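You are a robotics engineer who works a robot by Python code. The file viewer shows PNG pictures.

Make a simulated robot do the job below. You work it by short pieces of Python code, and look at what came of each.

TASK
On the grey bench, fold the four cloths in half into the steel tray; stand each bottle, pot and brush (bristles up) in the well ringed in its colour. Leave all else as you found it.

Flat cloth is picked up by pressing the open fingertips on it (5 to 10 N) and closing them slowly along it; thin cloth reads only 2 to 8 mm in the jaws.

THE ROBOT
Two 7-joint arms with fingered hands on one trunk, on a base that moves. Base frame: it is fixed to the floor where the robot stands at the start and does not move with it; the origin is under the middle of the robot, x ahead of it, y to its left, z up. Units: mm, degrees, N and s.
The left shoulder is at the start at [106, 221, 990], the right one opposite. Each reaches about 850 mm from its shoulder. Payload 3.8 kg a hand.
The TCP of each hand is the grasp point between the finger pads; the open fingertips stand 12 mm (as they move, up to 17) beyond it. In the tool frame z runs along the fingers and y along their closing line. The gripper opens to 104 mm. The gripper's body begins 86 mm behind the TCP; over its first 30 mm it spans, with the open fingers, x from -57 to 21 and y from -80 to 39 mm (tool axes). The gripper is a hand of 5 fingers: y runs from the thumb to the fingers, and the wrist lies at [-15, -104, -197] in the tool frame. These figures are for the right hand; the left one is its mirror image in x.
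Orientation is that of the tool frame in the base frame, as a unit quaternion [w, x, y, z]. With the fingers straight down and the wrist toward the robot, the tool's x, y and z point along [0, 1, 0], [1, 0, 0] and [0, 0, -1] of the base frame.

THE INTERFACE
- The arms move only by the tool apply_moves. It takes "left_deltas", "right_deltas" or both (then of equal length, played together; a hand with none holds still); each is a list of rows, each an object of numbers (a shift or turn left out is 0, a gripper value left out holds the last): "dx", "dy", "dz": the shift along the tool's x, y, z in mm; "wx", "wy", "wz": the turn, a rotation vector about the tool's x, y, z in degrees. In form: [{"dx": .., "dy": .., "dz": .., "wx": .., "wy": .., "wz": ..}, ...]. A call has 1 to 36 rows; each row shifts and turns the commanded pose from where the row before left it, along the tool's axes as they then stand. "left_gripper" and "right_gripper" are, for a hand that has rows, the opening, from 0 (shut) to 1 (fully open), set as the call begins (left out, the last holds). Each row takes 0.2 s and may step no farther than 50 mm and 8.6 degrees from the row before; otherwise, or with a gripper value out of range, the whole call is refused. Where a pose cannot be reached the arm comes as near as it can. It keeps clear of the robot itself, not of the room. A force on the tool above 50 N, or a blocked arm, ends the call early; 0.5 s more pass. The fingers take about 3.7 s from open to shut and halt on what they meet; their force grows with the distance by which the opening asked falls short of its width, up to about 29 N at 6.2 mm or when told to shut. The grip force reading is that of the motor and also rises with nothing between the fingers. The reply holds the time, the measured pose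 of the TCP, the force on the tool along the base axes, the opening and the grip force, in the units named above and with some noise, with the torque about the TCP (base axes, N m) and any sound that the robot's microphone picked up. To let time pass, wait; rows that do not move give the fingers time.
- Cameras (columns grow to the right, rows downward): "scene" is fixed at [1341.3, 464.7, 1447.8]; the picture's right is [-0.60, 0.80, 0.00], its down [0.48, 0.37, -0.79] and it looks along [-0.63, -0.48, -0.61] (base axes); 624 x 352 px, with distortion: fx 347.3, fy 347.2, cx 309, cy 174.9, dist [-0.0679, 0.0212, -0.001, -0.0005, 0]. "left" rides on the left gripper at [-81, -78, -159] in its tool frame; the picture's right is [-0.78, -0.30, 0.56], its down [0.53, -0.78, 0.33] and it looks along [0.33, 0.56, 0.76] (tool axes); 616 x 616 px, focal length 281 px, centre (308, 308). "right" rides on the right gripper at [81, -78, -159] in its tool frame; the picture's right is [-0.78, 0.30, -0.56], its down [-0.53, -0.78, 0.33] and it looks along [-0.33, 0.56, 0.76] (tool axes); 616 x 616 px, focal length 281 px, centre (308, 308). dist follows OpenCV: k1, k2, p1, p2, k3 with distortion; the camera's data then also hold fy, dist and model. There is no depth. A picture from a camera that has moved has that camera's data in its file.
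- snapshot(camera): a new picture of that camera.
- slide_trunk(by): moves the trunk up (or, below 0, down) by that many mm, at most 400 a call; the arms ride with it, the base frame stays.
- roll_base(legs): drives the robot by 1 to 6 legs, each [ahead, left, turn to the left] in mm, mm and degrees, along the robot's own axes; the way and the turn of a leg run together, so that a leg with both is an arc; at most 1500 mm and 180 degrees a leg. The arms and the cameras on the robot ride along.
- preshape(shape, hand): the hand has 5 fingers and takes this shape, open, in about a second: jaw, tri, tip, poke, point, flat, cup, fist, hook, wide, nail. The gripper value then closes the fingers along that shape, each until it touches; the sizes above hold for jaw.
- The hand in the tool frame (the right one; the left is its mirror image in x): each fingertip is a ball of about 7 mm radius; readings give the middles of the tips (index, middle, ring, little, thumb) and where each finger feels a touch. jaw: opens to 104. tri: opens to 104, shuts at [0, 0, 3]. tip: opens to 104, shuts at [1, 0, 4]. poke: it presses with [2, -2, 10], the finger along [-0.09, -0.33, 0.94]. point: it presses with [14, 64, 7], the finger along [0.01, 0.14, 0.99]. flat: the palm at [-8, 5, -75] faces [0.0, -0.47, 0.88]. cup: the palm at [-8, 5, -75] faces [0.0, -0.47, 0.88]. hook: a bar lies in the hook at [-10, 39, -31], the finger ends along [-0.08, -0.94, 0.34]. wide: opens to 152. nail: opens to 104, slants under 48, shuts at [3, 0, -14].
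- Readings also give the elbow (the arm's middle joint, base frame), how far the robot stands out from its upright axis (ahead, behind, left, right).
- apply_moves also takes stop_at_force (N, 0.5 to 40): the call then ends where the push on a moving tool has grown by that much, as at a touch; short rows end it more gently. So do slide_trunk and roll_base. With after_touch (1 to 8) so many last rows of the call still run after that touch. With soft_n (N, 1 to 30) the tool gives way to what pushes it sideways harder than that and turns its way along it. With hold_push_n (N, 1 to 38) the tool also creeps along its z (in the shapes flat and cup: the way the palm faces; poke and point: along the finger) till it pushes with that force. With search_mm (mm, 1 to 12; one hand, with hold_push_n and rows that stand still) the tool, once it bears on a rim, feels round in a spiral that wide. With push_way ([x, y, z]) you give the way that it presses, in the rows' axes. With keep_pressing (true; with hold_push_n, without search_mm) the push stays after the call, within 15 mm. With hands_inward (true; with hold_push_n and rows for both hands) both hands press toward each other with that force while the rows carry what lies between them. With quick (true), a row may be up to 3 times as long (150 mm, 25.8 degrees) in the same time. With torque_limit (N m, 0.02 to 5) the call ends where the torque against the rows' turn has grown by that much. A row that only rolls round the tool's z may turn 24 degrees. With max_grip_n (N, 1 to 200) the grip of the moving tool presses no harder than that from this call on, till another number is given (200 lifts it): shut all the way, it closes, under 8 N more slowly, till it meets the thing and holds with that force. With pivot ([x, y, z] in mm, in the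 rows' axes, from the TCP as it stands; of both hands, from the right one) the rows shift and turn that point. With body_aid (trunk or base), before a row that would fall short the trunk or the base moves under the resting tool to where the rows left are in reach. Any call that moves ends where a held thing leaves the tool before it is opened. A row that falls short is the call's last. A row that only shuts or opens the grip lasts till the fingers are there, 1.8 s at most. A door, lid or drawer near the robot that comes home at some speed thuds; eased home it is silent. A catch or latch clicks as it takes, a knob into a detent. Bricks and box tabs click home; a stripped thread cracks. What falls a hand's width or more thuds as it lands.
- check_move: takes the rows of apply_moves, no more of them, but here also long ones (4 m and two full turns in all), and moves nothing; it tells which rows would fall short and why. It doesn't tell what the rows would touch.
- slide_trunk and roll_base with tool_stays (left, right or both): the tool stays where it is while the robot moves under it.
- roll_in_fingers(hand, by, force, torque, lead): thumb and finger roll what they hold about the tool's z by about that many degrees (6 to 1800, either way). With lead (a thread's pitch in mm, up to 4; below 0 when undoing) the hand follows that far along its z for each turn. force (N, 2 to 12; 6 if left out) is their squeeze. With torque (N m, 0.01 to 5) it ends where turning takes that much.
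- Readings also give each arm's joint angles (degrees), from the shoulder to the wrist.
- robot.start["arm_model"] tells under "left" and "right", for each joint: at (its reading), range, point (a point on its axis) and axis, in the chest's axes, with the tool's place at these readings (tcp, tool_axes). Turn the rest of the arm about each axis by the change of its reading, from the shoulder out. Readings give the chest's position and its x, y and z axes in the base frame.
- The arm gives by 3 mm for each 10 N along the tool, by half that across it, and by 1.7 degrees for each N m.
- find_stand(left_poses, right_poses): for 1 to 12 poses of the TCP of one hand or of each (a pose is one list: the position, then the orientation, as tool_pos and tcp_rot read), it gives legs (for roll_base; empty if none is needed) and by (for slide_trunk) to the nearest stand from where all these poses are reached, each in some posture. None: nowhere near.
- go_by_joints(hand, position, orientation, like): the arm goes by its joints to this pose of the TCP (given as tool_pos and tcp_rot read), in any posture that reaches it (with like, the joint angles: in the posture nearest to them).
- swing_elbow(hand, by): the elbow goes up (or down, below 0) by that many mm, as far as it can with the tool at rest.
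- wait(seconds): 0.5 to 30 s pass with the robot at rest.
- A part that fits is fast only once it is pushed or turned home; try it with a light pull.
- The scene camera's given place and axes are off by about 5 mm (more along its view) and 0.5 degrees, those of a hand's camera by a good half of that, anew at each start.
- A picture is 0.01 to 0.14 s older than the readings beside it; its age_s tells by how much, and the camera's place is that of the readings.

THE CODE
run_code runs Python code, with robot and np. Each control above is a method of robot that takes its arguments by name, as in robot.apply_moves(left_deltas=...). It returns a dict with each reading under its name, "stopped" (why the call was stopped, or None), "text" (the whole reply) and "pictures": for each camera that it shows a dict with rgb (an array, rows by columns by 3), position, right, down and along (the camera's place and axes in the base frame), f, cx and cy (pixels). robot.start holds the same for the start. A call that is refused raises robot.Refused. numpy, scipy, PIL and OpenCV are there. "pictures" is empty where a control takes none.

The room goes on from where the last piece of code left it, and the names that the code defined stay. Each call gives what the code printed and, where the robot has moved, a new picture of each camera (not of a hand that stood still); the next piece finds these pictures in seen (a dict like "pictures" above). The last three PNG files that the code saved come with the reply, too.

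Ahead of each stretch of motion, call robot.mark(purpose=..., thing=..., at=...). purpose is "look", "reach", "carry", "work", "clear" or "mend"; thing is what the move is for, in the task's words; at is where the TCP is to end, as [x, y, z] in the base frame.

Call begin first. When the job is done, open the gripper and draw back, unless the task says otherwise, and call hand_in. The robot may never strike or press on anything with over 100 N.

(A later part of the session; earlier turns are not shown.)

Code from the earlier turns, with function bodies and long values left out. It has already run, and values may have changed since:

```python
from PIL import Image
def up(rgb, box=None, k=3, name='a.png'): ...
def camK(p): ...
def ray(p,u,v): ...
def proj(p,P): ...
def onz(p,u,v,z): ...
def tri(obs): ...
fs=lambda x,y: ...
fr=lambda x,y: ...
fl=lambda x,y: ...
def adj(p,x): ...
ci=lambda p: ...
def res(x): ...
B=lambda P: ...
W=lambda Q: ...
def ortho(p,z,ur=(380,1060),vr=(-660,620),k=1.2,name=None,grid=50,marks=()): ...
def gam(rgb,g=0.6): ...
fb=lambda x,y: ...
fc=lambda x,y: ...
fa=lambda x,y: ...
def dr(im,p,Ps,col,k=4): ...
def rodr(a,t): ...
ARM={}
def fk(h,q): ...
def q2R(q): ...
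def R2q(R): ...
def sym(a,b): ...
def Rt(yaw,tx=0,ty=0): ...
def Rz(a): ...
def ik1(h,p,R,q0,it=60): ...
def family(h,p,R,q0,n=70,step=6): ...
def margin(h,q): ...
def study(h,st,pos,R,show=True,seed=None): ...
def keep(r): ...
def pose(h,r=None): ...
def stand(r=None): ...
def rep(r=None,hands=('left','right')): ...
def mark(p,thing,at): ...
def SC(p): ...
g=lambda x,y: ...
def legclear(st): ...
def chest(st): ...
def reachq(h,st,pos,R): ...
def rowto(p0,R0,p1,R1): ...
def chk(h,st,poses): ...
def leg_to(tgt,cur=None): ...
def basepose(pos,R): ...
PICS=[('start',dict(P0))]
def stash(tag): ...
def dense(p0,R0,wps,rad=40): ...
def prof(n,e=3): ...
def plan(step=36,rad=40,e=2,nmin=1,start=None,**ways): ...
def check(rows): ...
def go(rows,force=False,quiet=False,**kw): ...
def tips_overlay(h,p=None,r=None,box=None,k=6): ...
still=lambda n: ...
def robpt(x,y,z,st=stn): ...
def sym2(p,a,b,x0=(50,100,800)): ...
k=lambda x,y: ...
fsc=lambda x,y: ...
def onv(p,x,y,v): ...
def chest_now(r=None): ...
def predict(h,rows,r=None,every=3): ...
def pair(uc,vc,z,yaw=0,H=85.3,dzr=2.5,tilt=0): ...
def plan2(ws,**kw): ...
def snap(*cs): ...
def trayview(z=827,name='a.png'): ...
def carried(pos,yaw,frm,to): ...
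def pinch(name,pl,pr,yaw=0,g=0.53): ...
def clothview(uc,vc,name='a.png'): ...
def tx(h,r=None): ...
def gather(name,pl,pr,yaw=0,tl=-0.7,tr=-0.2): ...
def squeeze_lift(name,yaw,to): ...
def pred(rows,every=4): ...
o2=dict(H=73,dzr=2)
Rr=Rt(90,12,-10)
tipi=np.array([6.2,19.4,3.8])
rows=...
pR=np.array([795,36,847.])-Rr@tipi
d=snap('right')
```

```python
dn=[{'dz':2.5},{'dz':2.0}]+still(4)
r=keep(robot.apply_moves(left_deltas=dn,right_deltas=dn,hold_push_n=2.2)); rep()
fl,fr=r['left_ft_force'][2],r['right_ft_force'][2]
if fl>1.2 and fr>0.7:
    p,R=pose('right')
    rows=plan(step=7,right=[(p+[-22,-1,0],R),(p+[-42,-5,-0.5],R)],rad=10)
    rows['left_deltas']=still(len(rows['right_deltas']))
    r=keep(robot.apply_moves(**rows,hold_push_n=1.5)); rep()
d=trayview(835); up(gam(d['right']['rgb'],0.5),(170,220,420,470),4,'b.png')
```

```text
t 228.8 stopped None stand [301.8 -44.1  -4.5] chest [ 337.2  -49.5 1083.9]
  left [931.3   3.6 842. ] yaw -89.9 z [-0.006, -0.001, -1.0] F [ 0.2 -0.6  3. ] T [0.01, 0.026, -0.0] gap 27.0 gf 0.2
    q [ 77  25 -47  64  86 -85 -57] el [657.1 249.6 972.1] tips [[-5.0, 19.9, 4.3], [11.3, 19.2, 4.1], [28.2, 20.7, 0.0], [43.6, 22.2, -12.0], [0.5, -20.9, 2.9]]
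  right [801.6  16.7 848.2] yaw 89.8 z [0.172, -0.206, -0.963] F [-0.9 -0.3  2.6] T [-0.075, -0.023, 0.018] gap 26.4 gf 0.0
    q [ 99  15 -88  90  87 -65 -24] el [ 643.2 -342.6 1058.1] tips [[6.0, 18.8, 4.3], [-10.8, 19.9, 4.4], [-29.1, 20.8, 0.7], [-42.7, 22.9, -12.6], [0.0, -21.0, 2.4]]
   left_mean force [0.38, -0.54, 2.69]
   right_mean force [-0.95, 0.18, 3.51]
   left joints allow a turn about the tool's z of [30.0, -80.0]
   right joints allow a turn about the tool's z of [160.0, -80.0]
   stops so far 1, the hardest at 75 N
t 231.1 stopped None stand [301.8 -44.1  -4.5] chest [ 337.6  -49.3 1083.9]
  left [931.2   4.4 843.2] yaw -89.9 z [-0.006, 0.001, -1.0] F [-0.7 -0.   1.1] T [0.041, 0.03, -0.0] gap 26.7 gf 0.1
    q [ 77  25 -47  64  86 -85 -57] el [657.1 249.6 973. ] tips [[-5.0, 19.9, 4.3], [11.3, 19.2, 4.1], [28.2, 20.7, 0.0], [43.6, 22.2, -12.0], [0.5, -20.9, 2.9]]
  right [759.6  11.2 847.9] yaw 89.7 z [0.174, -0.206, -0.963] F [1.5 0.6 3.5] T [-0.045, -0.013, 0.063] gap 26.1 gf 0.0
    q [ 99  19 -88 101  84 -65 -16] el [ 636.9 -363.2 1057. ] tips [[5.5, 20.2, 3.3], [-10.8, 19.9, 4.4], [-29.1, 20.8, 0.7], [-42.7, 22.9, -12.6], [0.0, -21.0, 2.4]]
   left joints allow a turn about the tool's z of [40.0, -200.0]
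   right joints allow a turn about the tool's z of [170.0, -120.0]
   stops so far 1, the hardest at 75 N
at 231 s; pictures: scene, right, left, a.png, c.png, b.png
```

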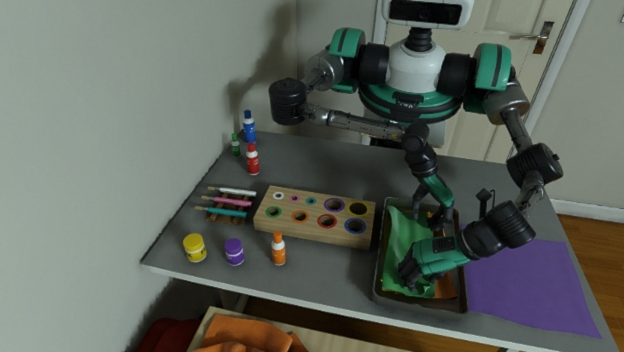

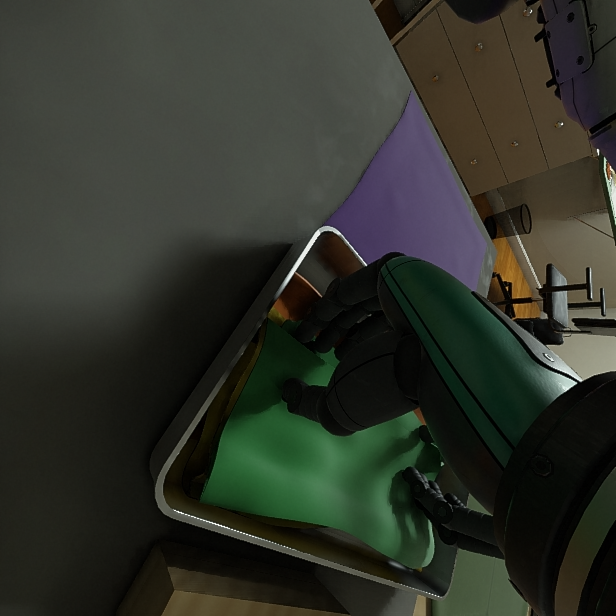

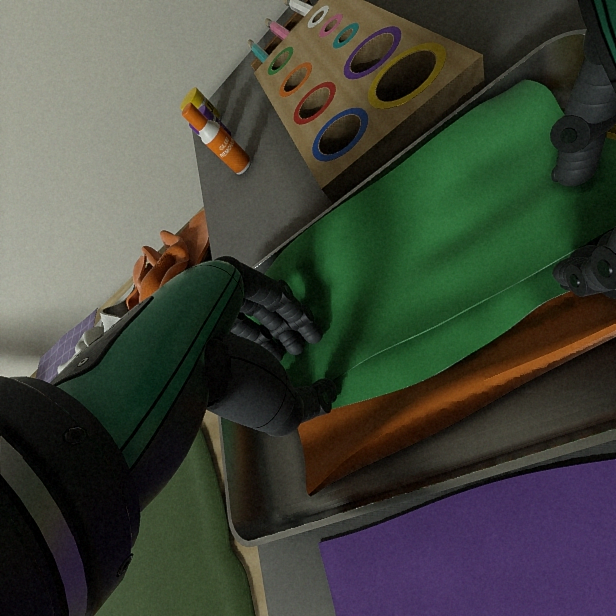

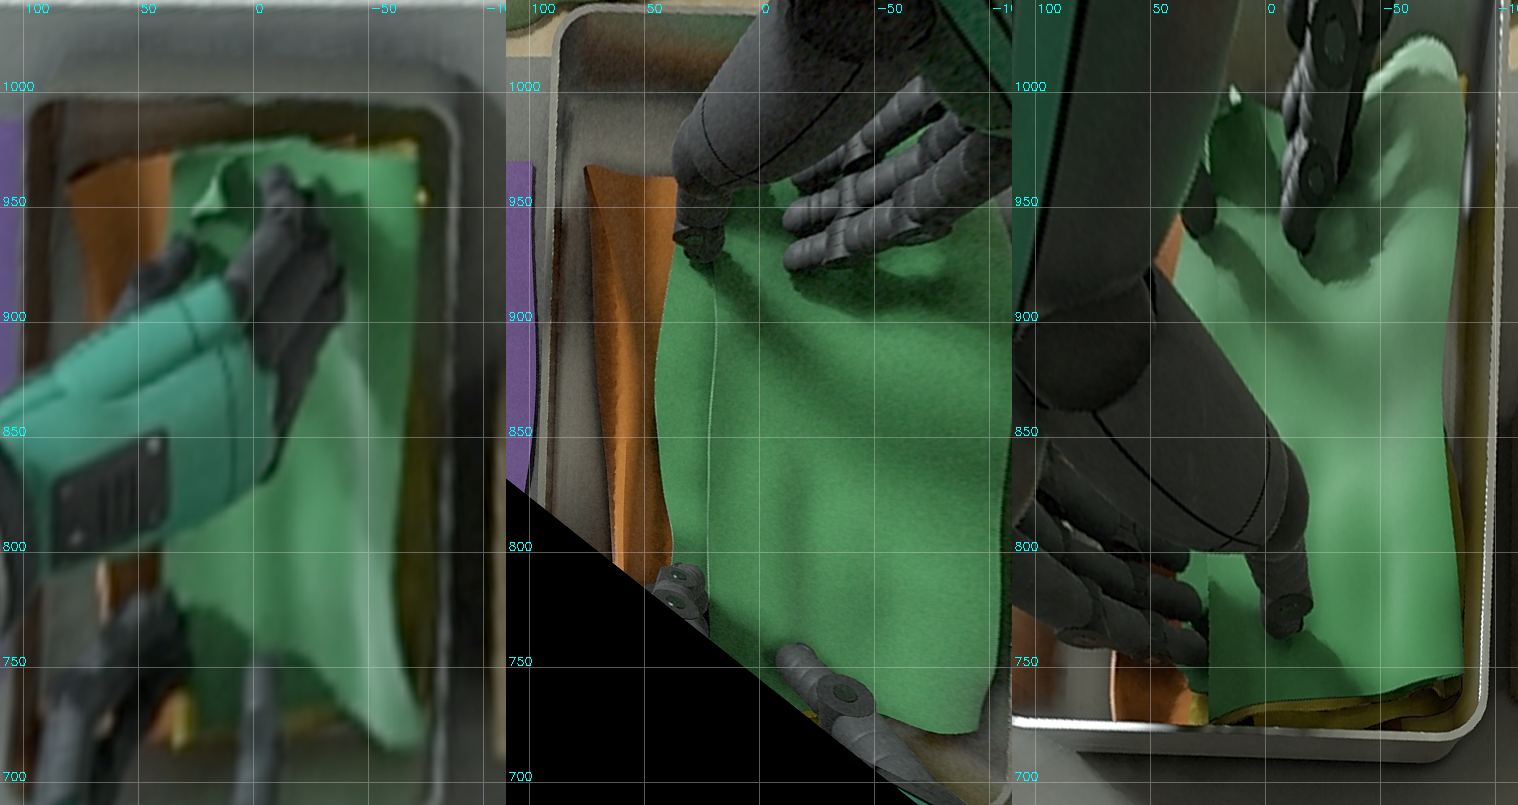

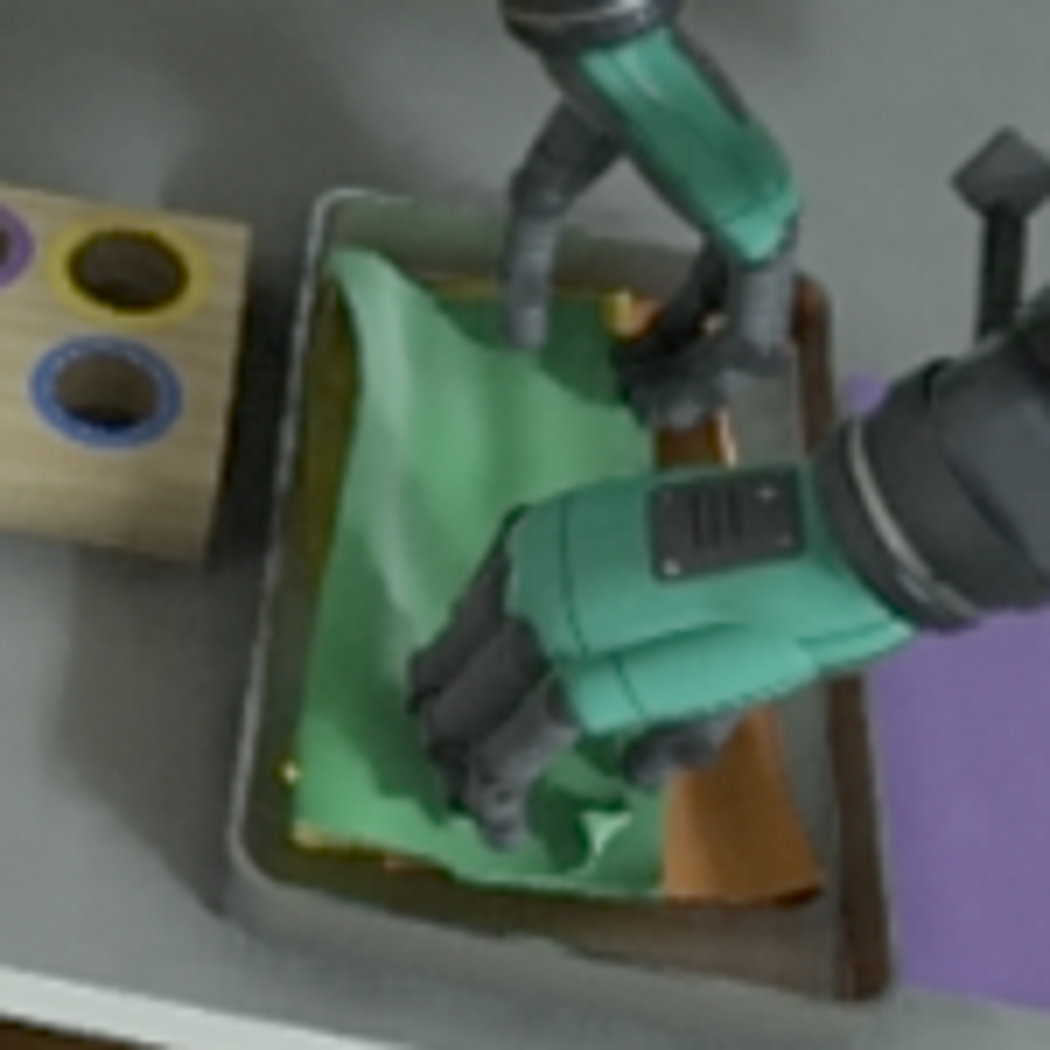

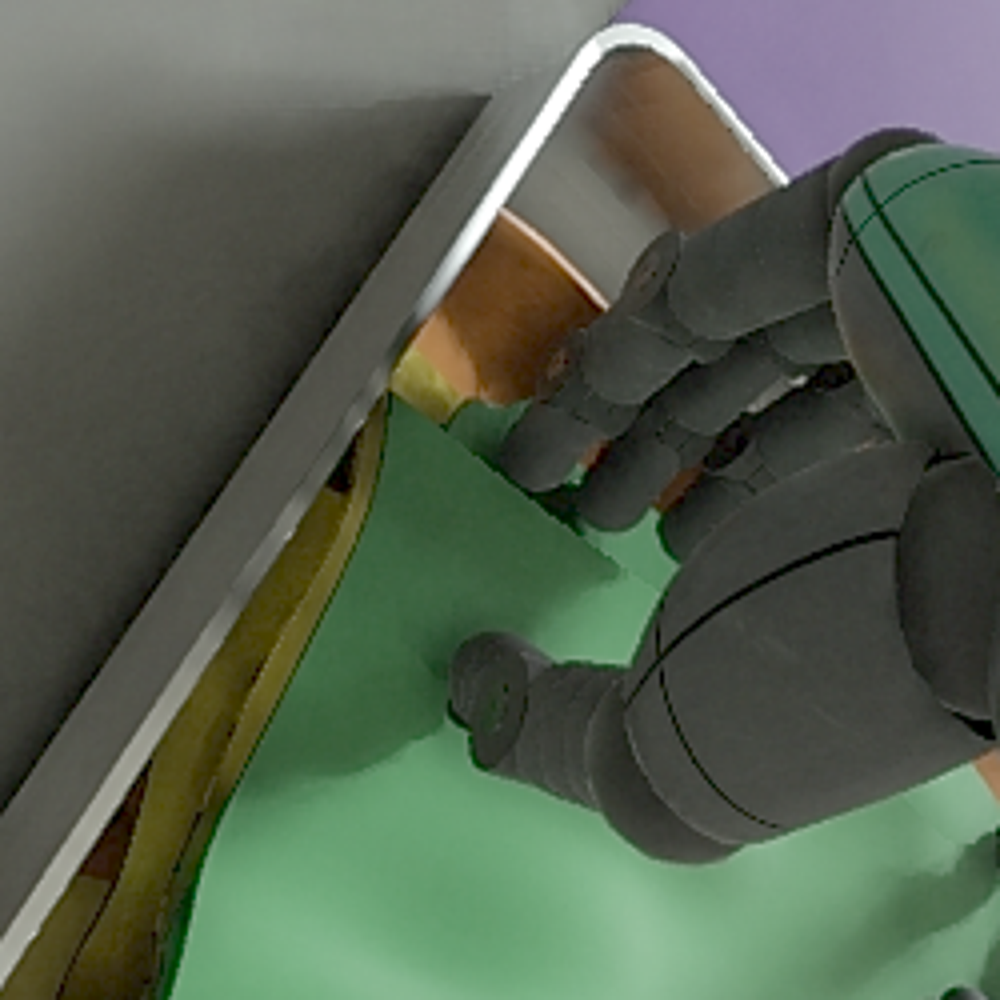

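```python
print(ARM['right']['rng'].T,ARM['left']['rng'].T)
pl,Rl=pose('left'); pr,Rr_=pose('right')
mark('mend','green cloth',pl+[14,4,0])
rows=plan(step=5,left=[(pl+[14,4,-0.3],Rl)],right=[(pr+[14,4,0.2],Rr_)])
r=keep(robot.apply_moves(**rows,hold_push_n=2)); rep()
pl,Rl=pose('left'); pr,Rr_=pose('right')
mark('clear','green cloth',(946,75,925))
rows=plan(step=20,rad=20,left=[(pl+[0,0,45],Rl),((946,75,925),Rt(-90))],right=[(pr+[0,0,45],Rr_),((776,75,927),Rt(90))])
r=go(rows,left_gripper=None) if False else go(rows)
d=trayview(835); Image.fromarray(np.hstack([gam(d['left']['rgb']),gam(d['right']['rgb'])])).save('b.png')
```

```text
[[ -66.  -23. -147.    2. -164. -115. -172.]
 [ 170.  147.  147.  144.  164.  115.  172.]] [[ -66.  -23. -147.    2. -164. -115. -172.]
 [ 170.  147.  147.  144.  164.  115.  172.]]
t 232.4 stopped None stand [301.8 -44.1  -4.5] chest [ 337.3  -49.4 1083.9]
  left [945.3   8.  842.8] yaw -90.0 z [-0.006, 0.001, -1.0] F [-0.6 -0.3  2. ] T [0.014, 0.017, 0.01] gap 27.0 gf 0.0
    q [ 79  23 -47  58  85 -86 -60] el [663.3 239.2 980. ] tips [[-5.0, 19.9, 4.3], [11.3, 19.2, 4.1], [28.2, 20.7, 0.0], [43.6, 22.2, -12.0], [0.5, -20.9, 2.9]]
  right [772.2  15.4 848. ] yaw 89.8 z [0.174, -0.208, -0.963] F [-0.7 -0.1  2.4] T [-0.049, -0.011, 0.011] gap 26.7 gf 0.1
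    q [ 99  17 -88  97  85 -65 -19] el [ 639.8 -354.5 1055.9] tips [[5.5, 20.2, 3.3], [-10.8, 19.9, 4.4], [-29.1, 20.8, 0.7], [-42.7, 22.9, -12.6], [0.0, -21.0, 2.4]]
   left joints allow a turn about the tool's z of [30.0, -190.0]
   right joints allow a turn about the tool's z of [160.0, -100.0]
   stops so far 1, the hardest at 75 N
t 234.9 stopped None stand [301.8 -44.1  -4.5] chest [ 337.7  -49.4 1084.1]
  left [947.1  75.  924.6] yaw -90.4 z [0.007, 0.003, -1.0] F [ 0.1 -0.   0.5] T [0.049, -0.011, 0.01] gap 26.4 gf 0.1
    q [ 85  29 -42  59  88 -96 -61] el [ 663.3  268.7 1014.1] tips [[-5.0, 19.9, 4.3], [11.3, 19.2, 4.1], [28.2, 20.7, 0.0], [43.6, 22.2, -12.0], [0.5, -20.9, 2.9]]
  right [776.8  75.  926.8] yaw 90.2 z [0.002, 0.002, -1.0] F [-0.2  0.2  0. ] T [0.012, -0.027, 0.03] gap 26.4 gf 0.1
    q [ 99  10 -77  84  99 -67 -23] el [ 647.9 -319.7 1061.9] tips [[6.0, 21.1, 3.5], [-10.8, 19.9, 4.4], [-29.1, 20.8, 0.7], [-42.7, 22.9, -12.6], [0.0, -21.0, 2.4]]
   left joints allow a turn about the tool's z of [30.0, -200.0]
   right joints allow a turn about the tool's z of [150.0, -70.0]
   stops so far 1, the hardest at 75 N
at 235 s; pictures: scene, right, left, a.png, c.png, b.png
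```

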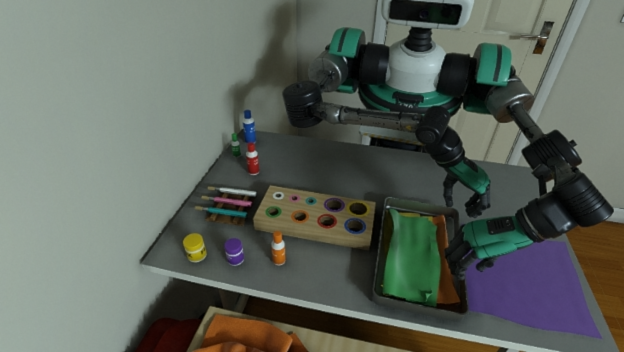

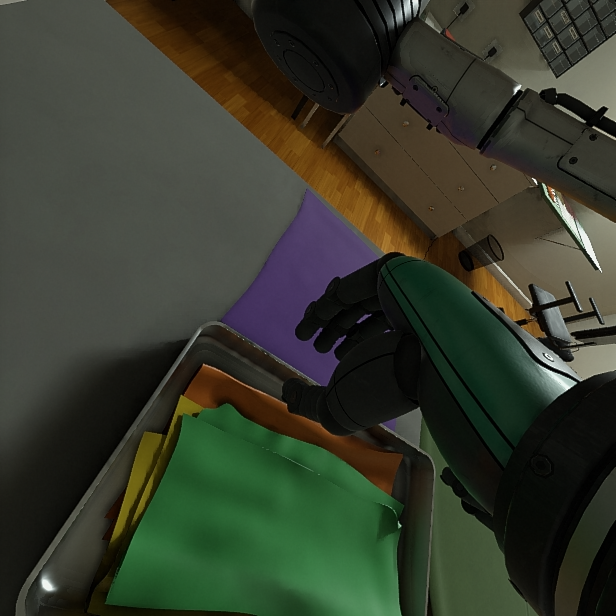

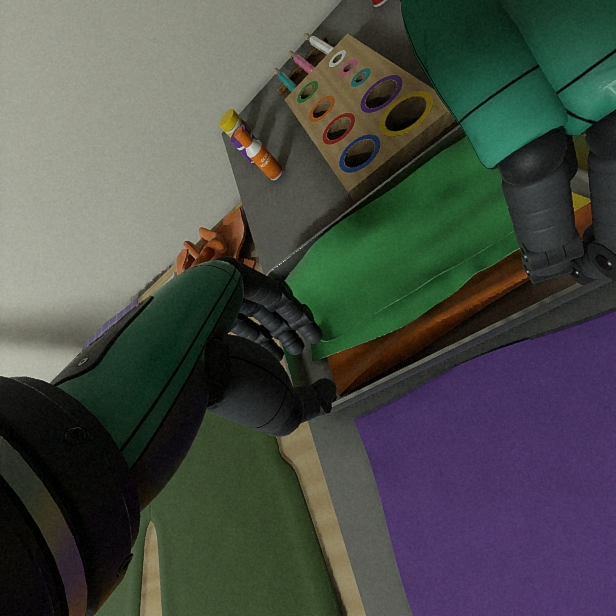

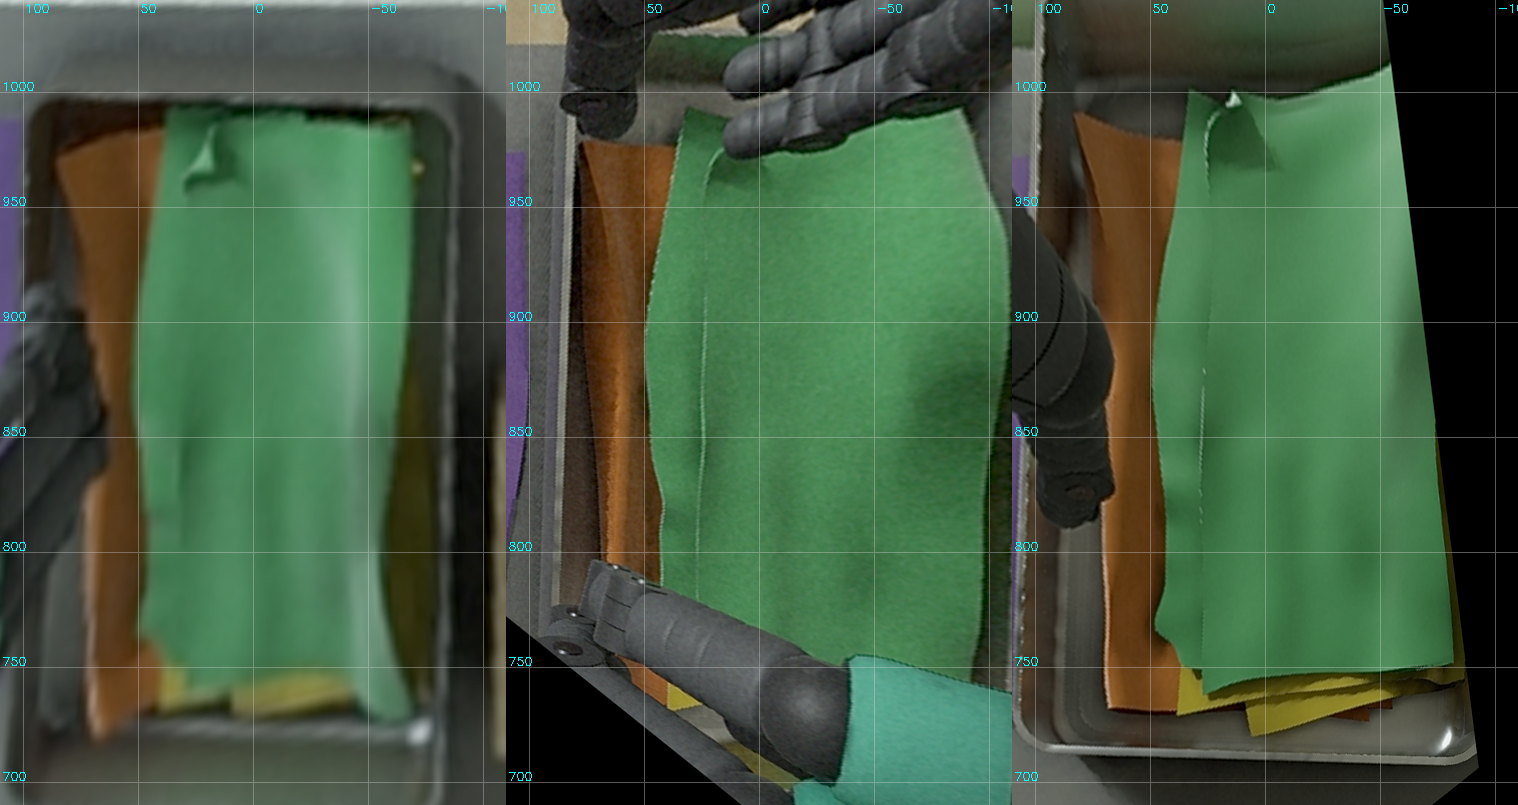

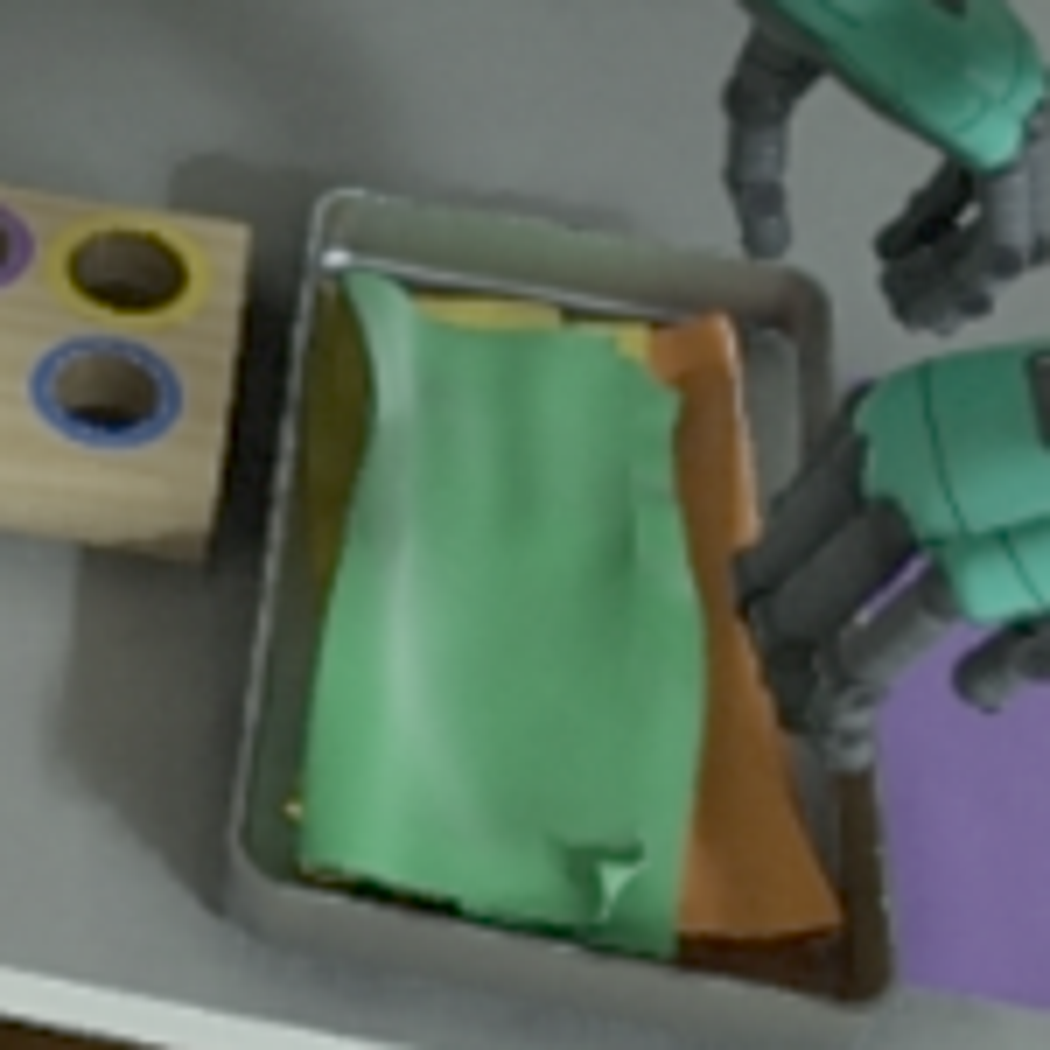

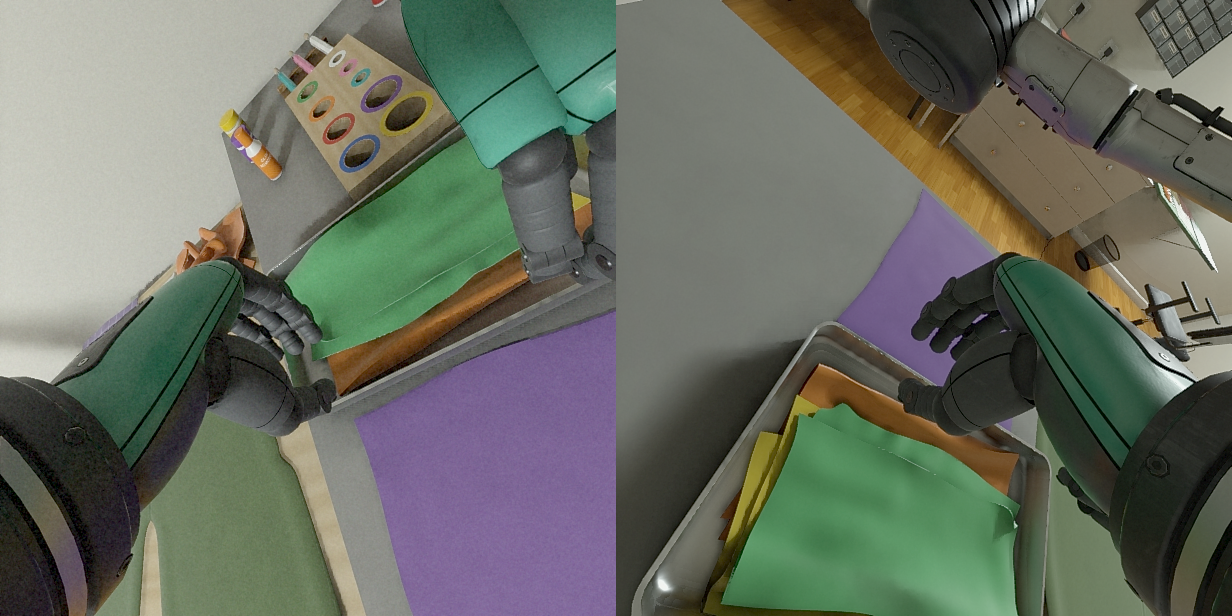

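```python
ims=[ortho(SC(PICS[30][1]['scene']),823,ur=(700,1030),vr=(70,390),k=1.9),ortho(d['left'],822,ur=(700,1030),vr=(70,390),k=1.9),ortho(d['right'],824,ur=(700,1030),vr=(70,390),k=1.9)]
Image.fromarray(gam(np.hstack(ims),0.7)).save('a.png')
rows=plan2([(861,200,915,{}),(861,229,870,{}),(861,229,835,{}),(861,229,1000,{})],step=36)
print(check(rows)); pred(rows,3)
```

```text
every row is in reach
left 0 [947.   86.4 923.7] [ 85  30 -42  59  89 -96 -62] el [ 661.  273. 1014.] wr [ 962.  190. 1121.]
left 3 [946.4 177.9 916.5] [  85   37  -40   54   90 -101  -71] el [ 647.  306. 1019.] wr [ 961.  282. 1114.]
left 6 [946.3 229.  845.2] [ 79  39 -40  47  90 -98 -83] el [ 635.  317. 1000.] wr [ 961.  333. 1042.]
left 9 [946.3 229.  931.1] [  88   38  -40   47   90 -105  -77] el [ 646.  314. 1037.] wr [ 961.  333. 1128.]
left 12 [ 946.3  229.  1000. ] [  99   35  -41   40   89 -111  -76] el [ 656.  300. 1078.] wr [ 961.  333. 1197.]
right 0 [776.7  86.4 925.9] [ 99   8 -78  83  98 -66 -23] el [ 649. -309. 1062.] wr [ 792.  -18. 1123.]
right 3 [775.9 177.9 919. ] [101 -10 -79  65  97 -64 -23] el [ 647. -219. 1069.] wr [ 791.   73. 1116.]
right 6 [775.7 229.  847.7] [ 95 -21 -84  49  95 -59 -29] el [ 627. -161. 1040.] wr [ 791.  124. 1045.]
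right 9 [775.7 229.  933.6] [103 -22 -78  48  98 -66 -27] el [ 628. -158. 1083.] wr [ 791.  124. 1131.]
right 12 [ 775.7  229.  1002.5] [111 -25 -73  42 101 -72 -28] el [ 618. -144. 1119.] wr [ 791.  125. 1200.]
at 235 s; pictures: scene, a.png
```

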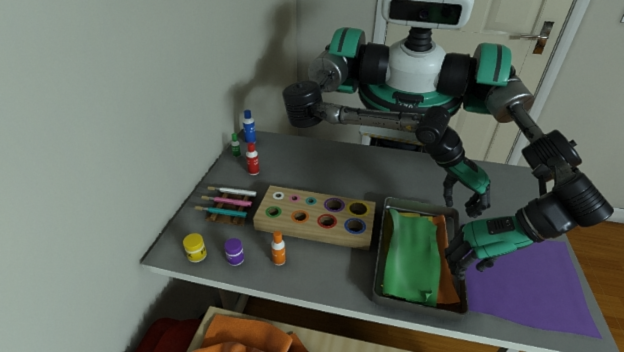

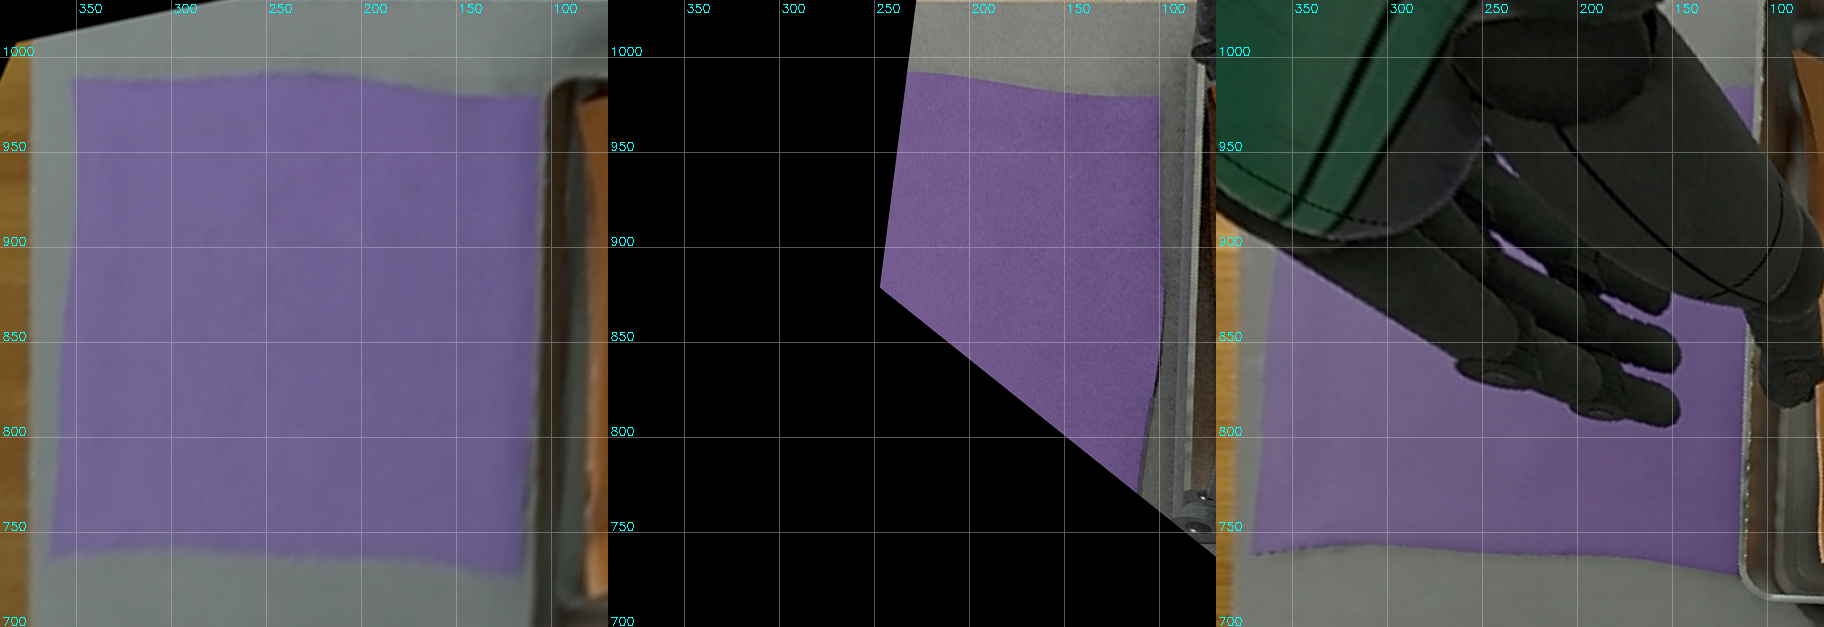

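```python
pl=(953,224); pr=(773,237); yaw=-4
mark('reach','purple cloth',(pl[0],pl[1],841))
rows=plan(step=26,rad=40,left=[((951,200,905),Rt(-90+yaw,-0.7)),((pl[0],pl[1],841),Rt(-90+yaw,-0.7))],right=[((774,210,907),Rt(90+yaw,-0.2)),((pr[0],pr[1],843),Rt(90+yaw,-0.2))])
print(len(rows['left_deltas'])); pred(rows,4)
r=go(rows,left_gripper=0.49,right_gripper=0.49)
d=snap()
ims=[ortho(SC(d['scene']),823,ur=(700,1030),vr=(70,390),k=1.9),ortho(d['left'],822,ur=(700,1030),vr=(70,390),k=1.9,marks=[pl,pr]),ortho(d['right'],824,ur=(700,1030),vr=(70,390),k=1.9,marks=[pl,pr])]
Image.fromarray(gam(np.hstack(ims),0.7)).save('a.png')
```

```text
10
left 0 [947.3  83.  923.3] [ 85  29 -42  58  88 -96 -62] el [ 662.  271. 1014.] wr [ 962.  187. 1121.]
left 4 [950.1 171.1 909.4] [  86   34  -41   50   90 -102  -75] el [ 653.  295. 1021.] wr [ 971.  276. 1106.]
left 8 [952.8 221.1 848.6] [  83   35  -41   40   89 -100  -88] el [ 649.  299. 1011.] wr [ 975.  327. 1045.]
left 9 [953. 224. 841.] [  83   35  -42   39   89 -100  -89] el [ 649.  299. 1010.] wr [ 975.  329. 1037.]
right 0 [776.6  83.5 925.6] [ 99   9 -78  83  98 -66 -22] el [ 649. -312. 1062.] wr [ 791.  -21. 1123.]
right 4 [774.7 176.8 911.9] [100  -8 -81  68  95 -62 -19] el [ 648. -226. 1066.] wr [ 784.   71. 1109.]
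right 8 [773.1 233.7 850.9] [ 95 -21 -85  52  93 -57 -22] el [ 629. -165. 1043.] wr [ 781.  128. 1048.]
right 9 [773. 237. 843.] [ 95 -22 -85  51  92 -56 -23] el [ 627. -160. 1039.] wr [ 781.  131. 1040.]
t 237.6 stopped None stand [301.8 -44.1  -4.5] chest [ 338.   -49.2 1083.3]
  left [951.4 224.1 840.2] yaw -93.8 z [-0.005, -0.011, -1.0] F [ 0.1 -0.2  0.4] T [0.052, -0.024, 0.02] gap 49.3 gf 0.0
    q [  82   35  -40   40   88 -100  -88] el [ 647.   300.2 1006.1] tips [[-5.7, 32.5, 4.5], [10.9, 33.4, 4.7], [28.1, 33.3, 0.0], [43.4, 35.0, -12.2], [0.0, -32.6, 2.7]]
  right [773.1 236.7 842.7] yaw 85.8 z [0.0, 0.002, -1.0] F [0. 0. 0.] T [-0.013, 0.006, 0.01] gap 49.6 gf 0.0
    q [ 98 -21 -90  51  99 -53 -23] el [ 629.2 -161.  1051.8] tips [[7.1, 33.1, 3.4], [-11.3, 33.0, 4.1], [-28.4, 34.1, 0.2], [-42.5, 35.9, -12.0], [-0.7, -33.6, 3.2]]
   left joints allow a turn about the tool's z of [10.0, -140.0]
   right joints allow a turn about the tool's z of [50.0, 0.0]
   stops so far 1, the hardest at 75 N
at 238 s; pictures: scene, right, left, a.png
```

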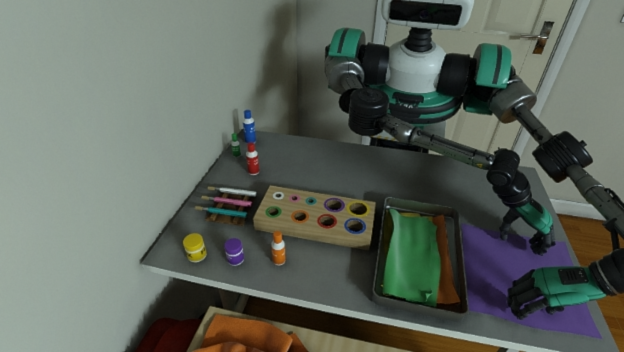

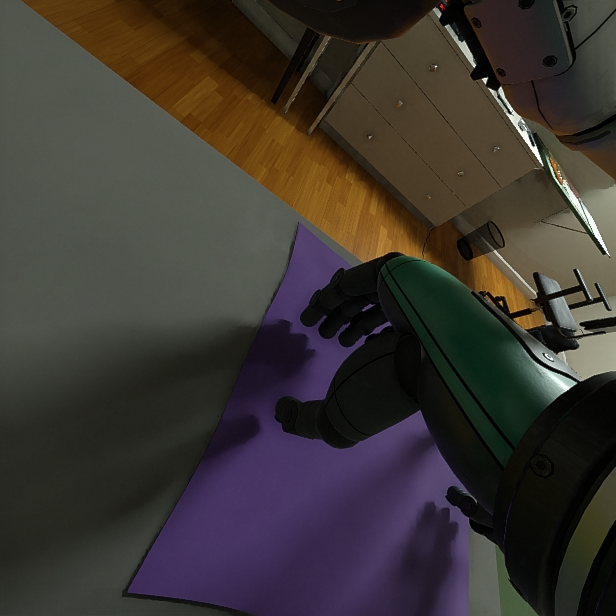

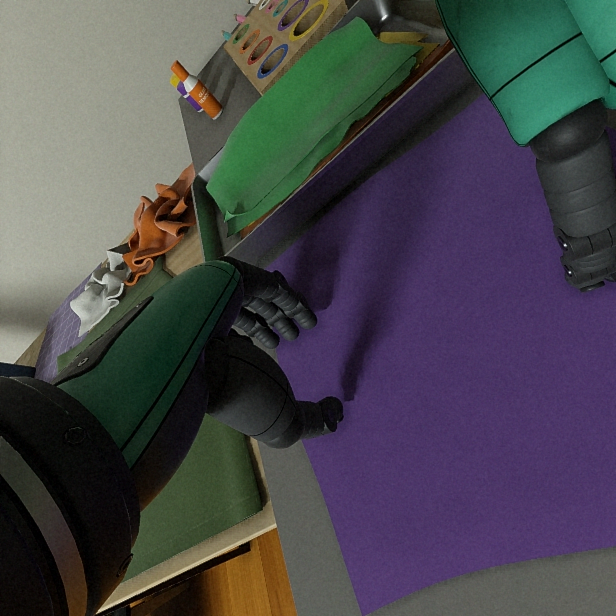

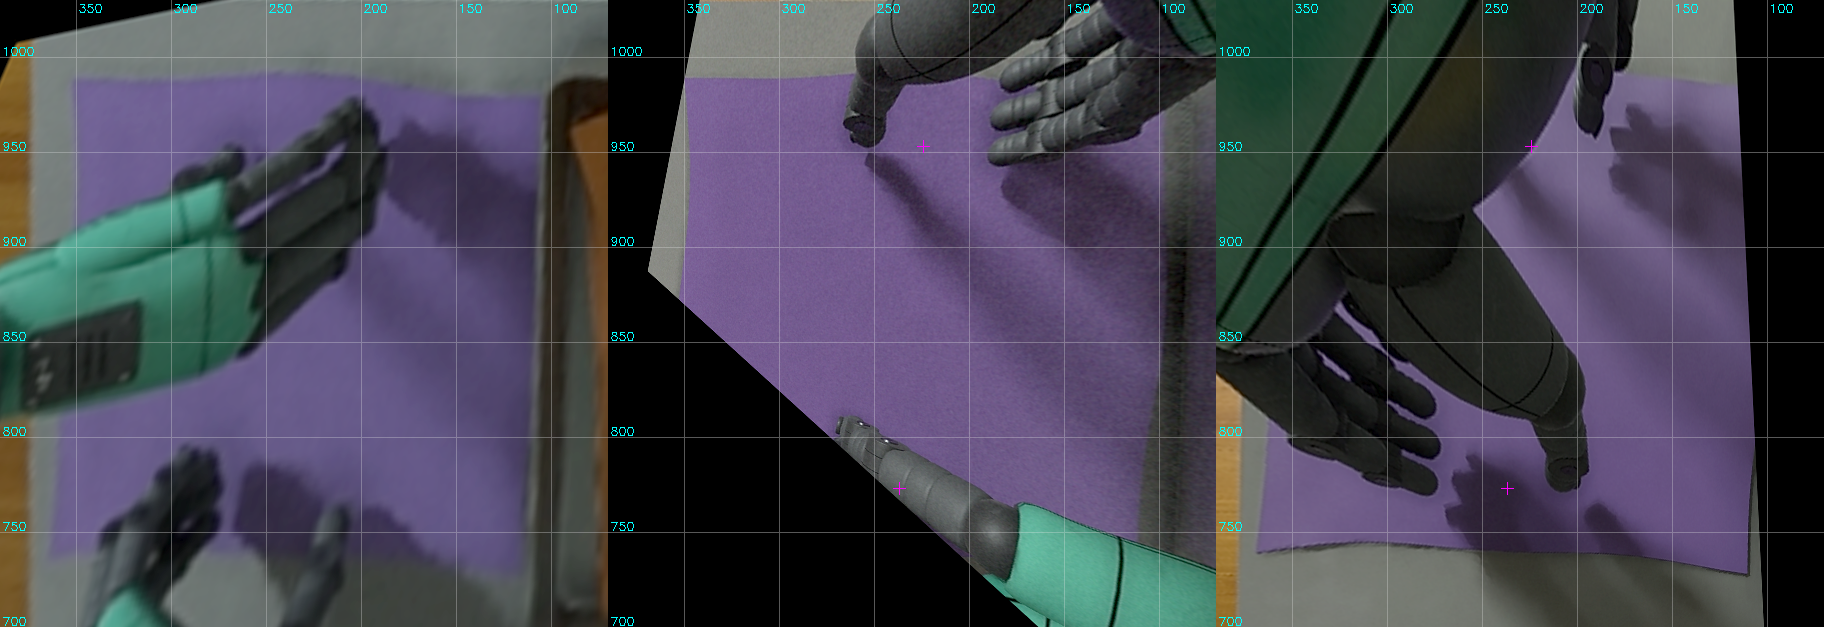

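```python
mark('work','purple cloth',(951,224,833))
b={'left':0.045,'right':0.0}
r=keep(robot.apply_moves(left_deltas=still(7),right_deltas=still(7),hold_push_n=7)); rep()
if min(r['left_ft_force'][2],r['right_ft_force'][2])>4.5:
    w={h:float(np.clip((tx(h)-b[h]+0.02)*3,-0.6,0.6)) for h in b}; print(w)
    if max(abs(v) for v in w.values())>0.2:
        r=keep(robot.apply_moves(left_deltas=[{'wx':w['left']}]+still(1),right_deltas=[{'wx':w['right']}]+still(1),hold_push_n=7)); print([round(tx(h),3) for h in b])
    r=keep(robot.apply_moves(left_deltas=still(6),right_deltas=still(6),left_gripper=0.24,right_gripper=0.24,hold_push_n=7)); rep()
d=clothview(862,230)
up(gam(d['right']['rgb']),(200,250,500,550),4,'b.png')
up(gam(d['left']['rgb']),(250,200,550,500),4,'c.png')
```

```text
t 239.5 stopped None stand [301.8 -44.1  -4.5] chest [ 336.9  -50.1 1083.5]
  left [950.8 223.1 833.6] yaw -93.7 z [-0.0, -0.01, -1.0] F [0.9 0.7 6.3] T [0.177, 0.013, -0.02] gap 51.6 gf 0.0
    q [ 81  35 -40  41  88 -99 -89] el [ 646.   300.8 1002. ] tips [[-5.7, 32.5, 4.5], [10.9, 33.1, 3.0], [28.1, 33.3, 0.0], [43.4, 35.0, -12.2], [0.2, -33.7, 2.8]]
  right [772.4 237.3 836.1] yaw 85.8 z [0.002, 0.008, -1.0] F [ 0.8 -0.6  8. ] T [0.02, -0.025, -0.02] gap 51.0 gf 0.0
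    q [ 97 -21 -90  51  98 -53 -23] el [ 628.3 -160.7 1047. ] tips [[6.3, 32.1, 3.8], [-10.6, 32.3, 3.9], [-28.4, 34.1, 0.2], [-42.5, 35.9, -12.0], [-1.4, -34.1, 2.9]]
   left_mean force [0.43, 0.32, 4.36]
   right_mean force [0.37, -0.13, 4.62]
   left joints allow a turn about the tool's z of [10.0, -130.0]
   right joints allow a turn about the tool's z of [50.0, 0.0]
   stops so far 1, the hardest at 75 N
{'left': 0.4552403681725178, 'right': 0.11893516052201014}
[0.018, -0.12]
t 243.0 stopped None stand [301.8 -44.1  -4.5] chest [ 336.3  -50.4 1083.6]
  left [950.6 222.1 833.4] yaw -93.8 z [-0.001, -0.012, -1.0] F [-0.1 -2.7  8.2] T [0.015, 0.016, -0.01] gap 11.0 gf 1.1
    q [ 81  35 -40  40  88 -99 -89] el [ 646.4  299.4 1001.9] tips [[-6.4, 10.8, 4.2], [10.9, 14.0, 3.5], [27.6, 6.3, 0.1], [43.6, 8.7, -12.0], [-0.3, -10.5, 2.0]]
  right [771.7 238.4 835.8] yaw 85.8 z [0.001, 0.01, -1.0] F [0.1 1.7 8.9] T [-0.115, 0.022, 0.0] gap 16.8 gf 0.8
    q [ 97 -22 -90  50  98 -53 -23] el [ 627.8 -159.4 1046. ] tips [[6.1, 13.3, 3.5], [-10.9, 15.7, 4.3], [-27.6, 10.7, 0.7], [-42.1, 13.4, -12.2], [0.1, -12.8, 2.6]]
   left_mean force [1.18, -1.96, 6.72]
   right_mean force [-0.76, 2.32, 6.98]
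   left joints allow a turn about the tool's z of [10.0, -130.0]
   right joints allow a turn about the tool's z of [50.0, 0.0]
   stops so far 1, the hardest at 75 N
at 243 s; pictures: scene, right, left, a.png, b.png, c.png
```

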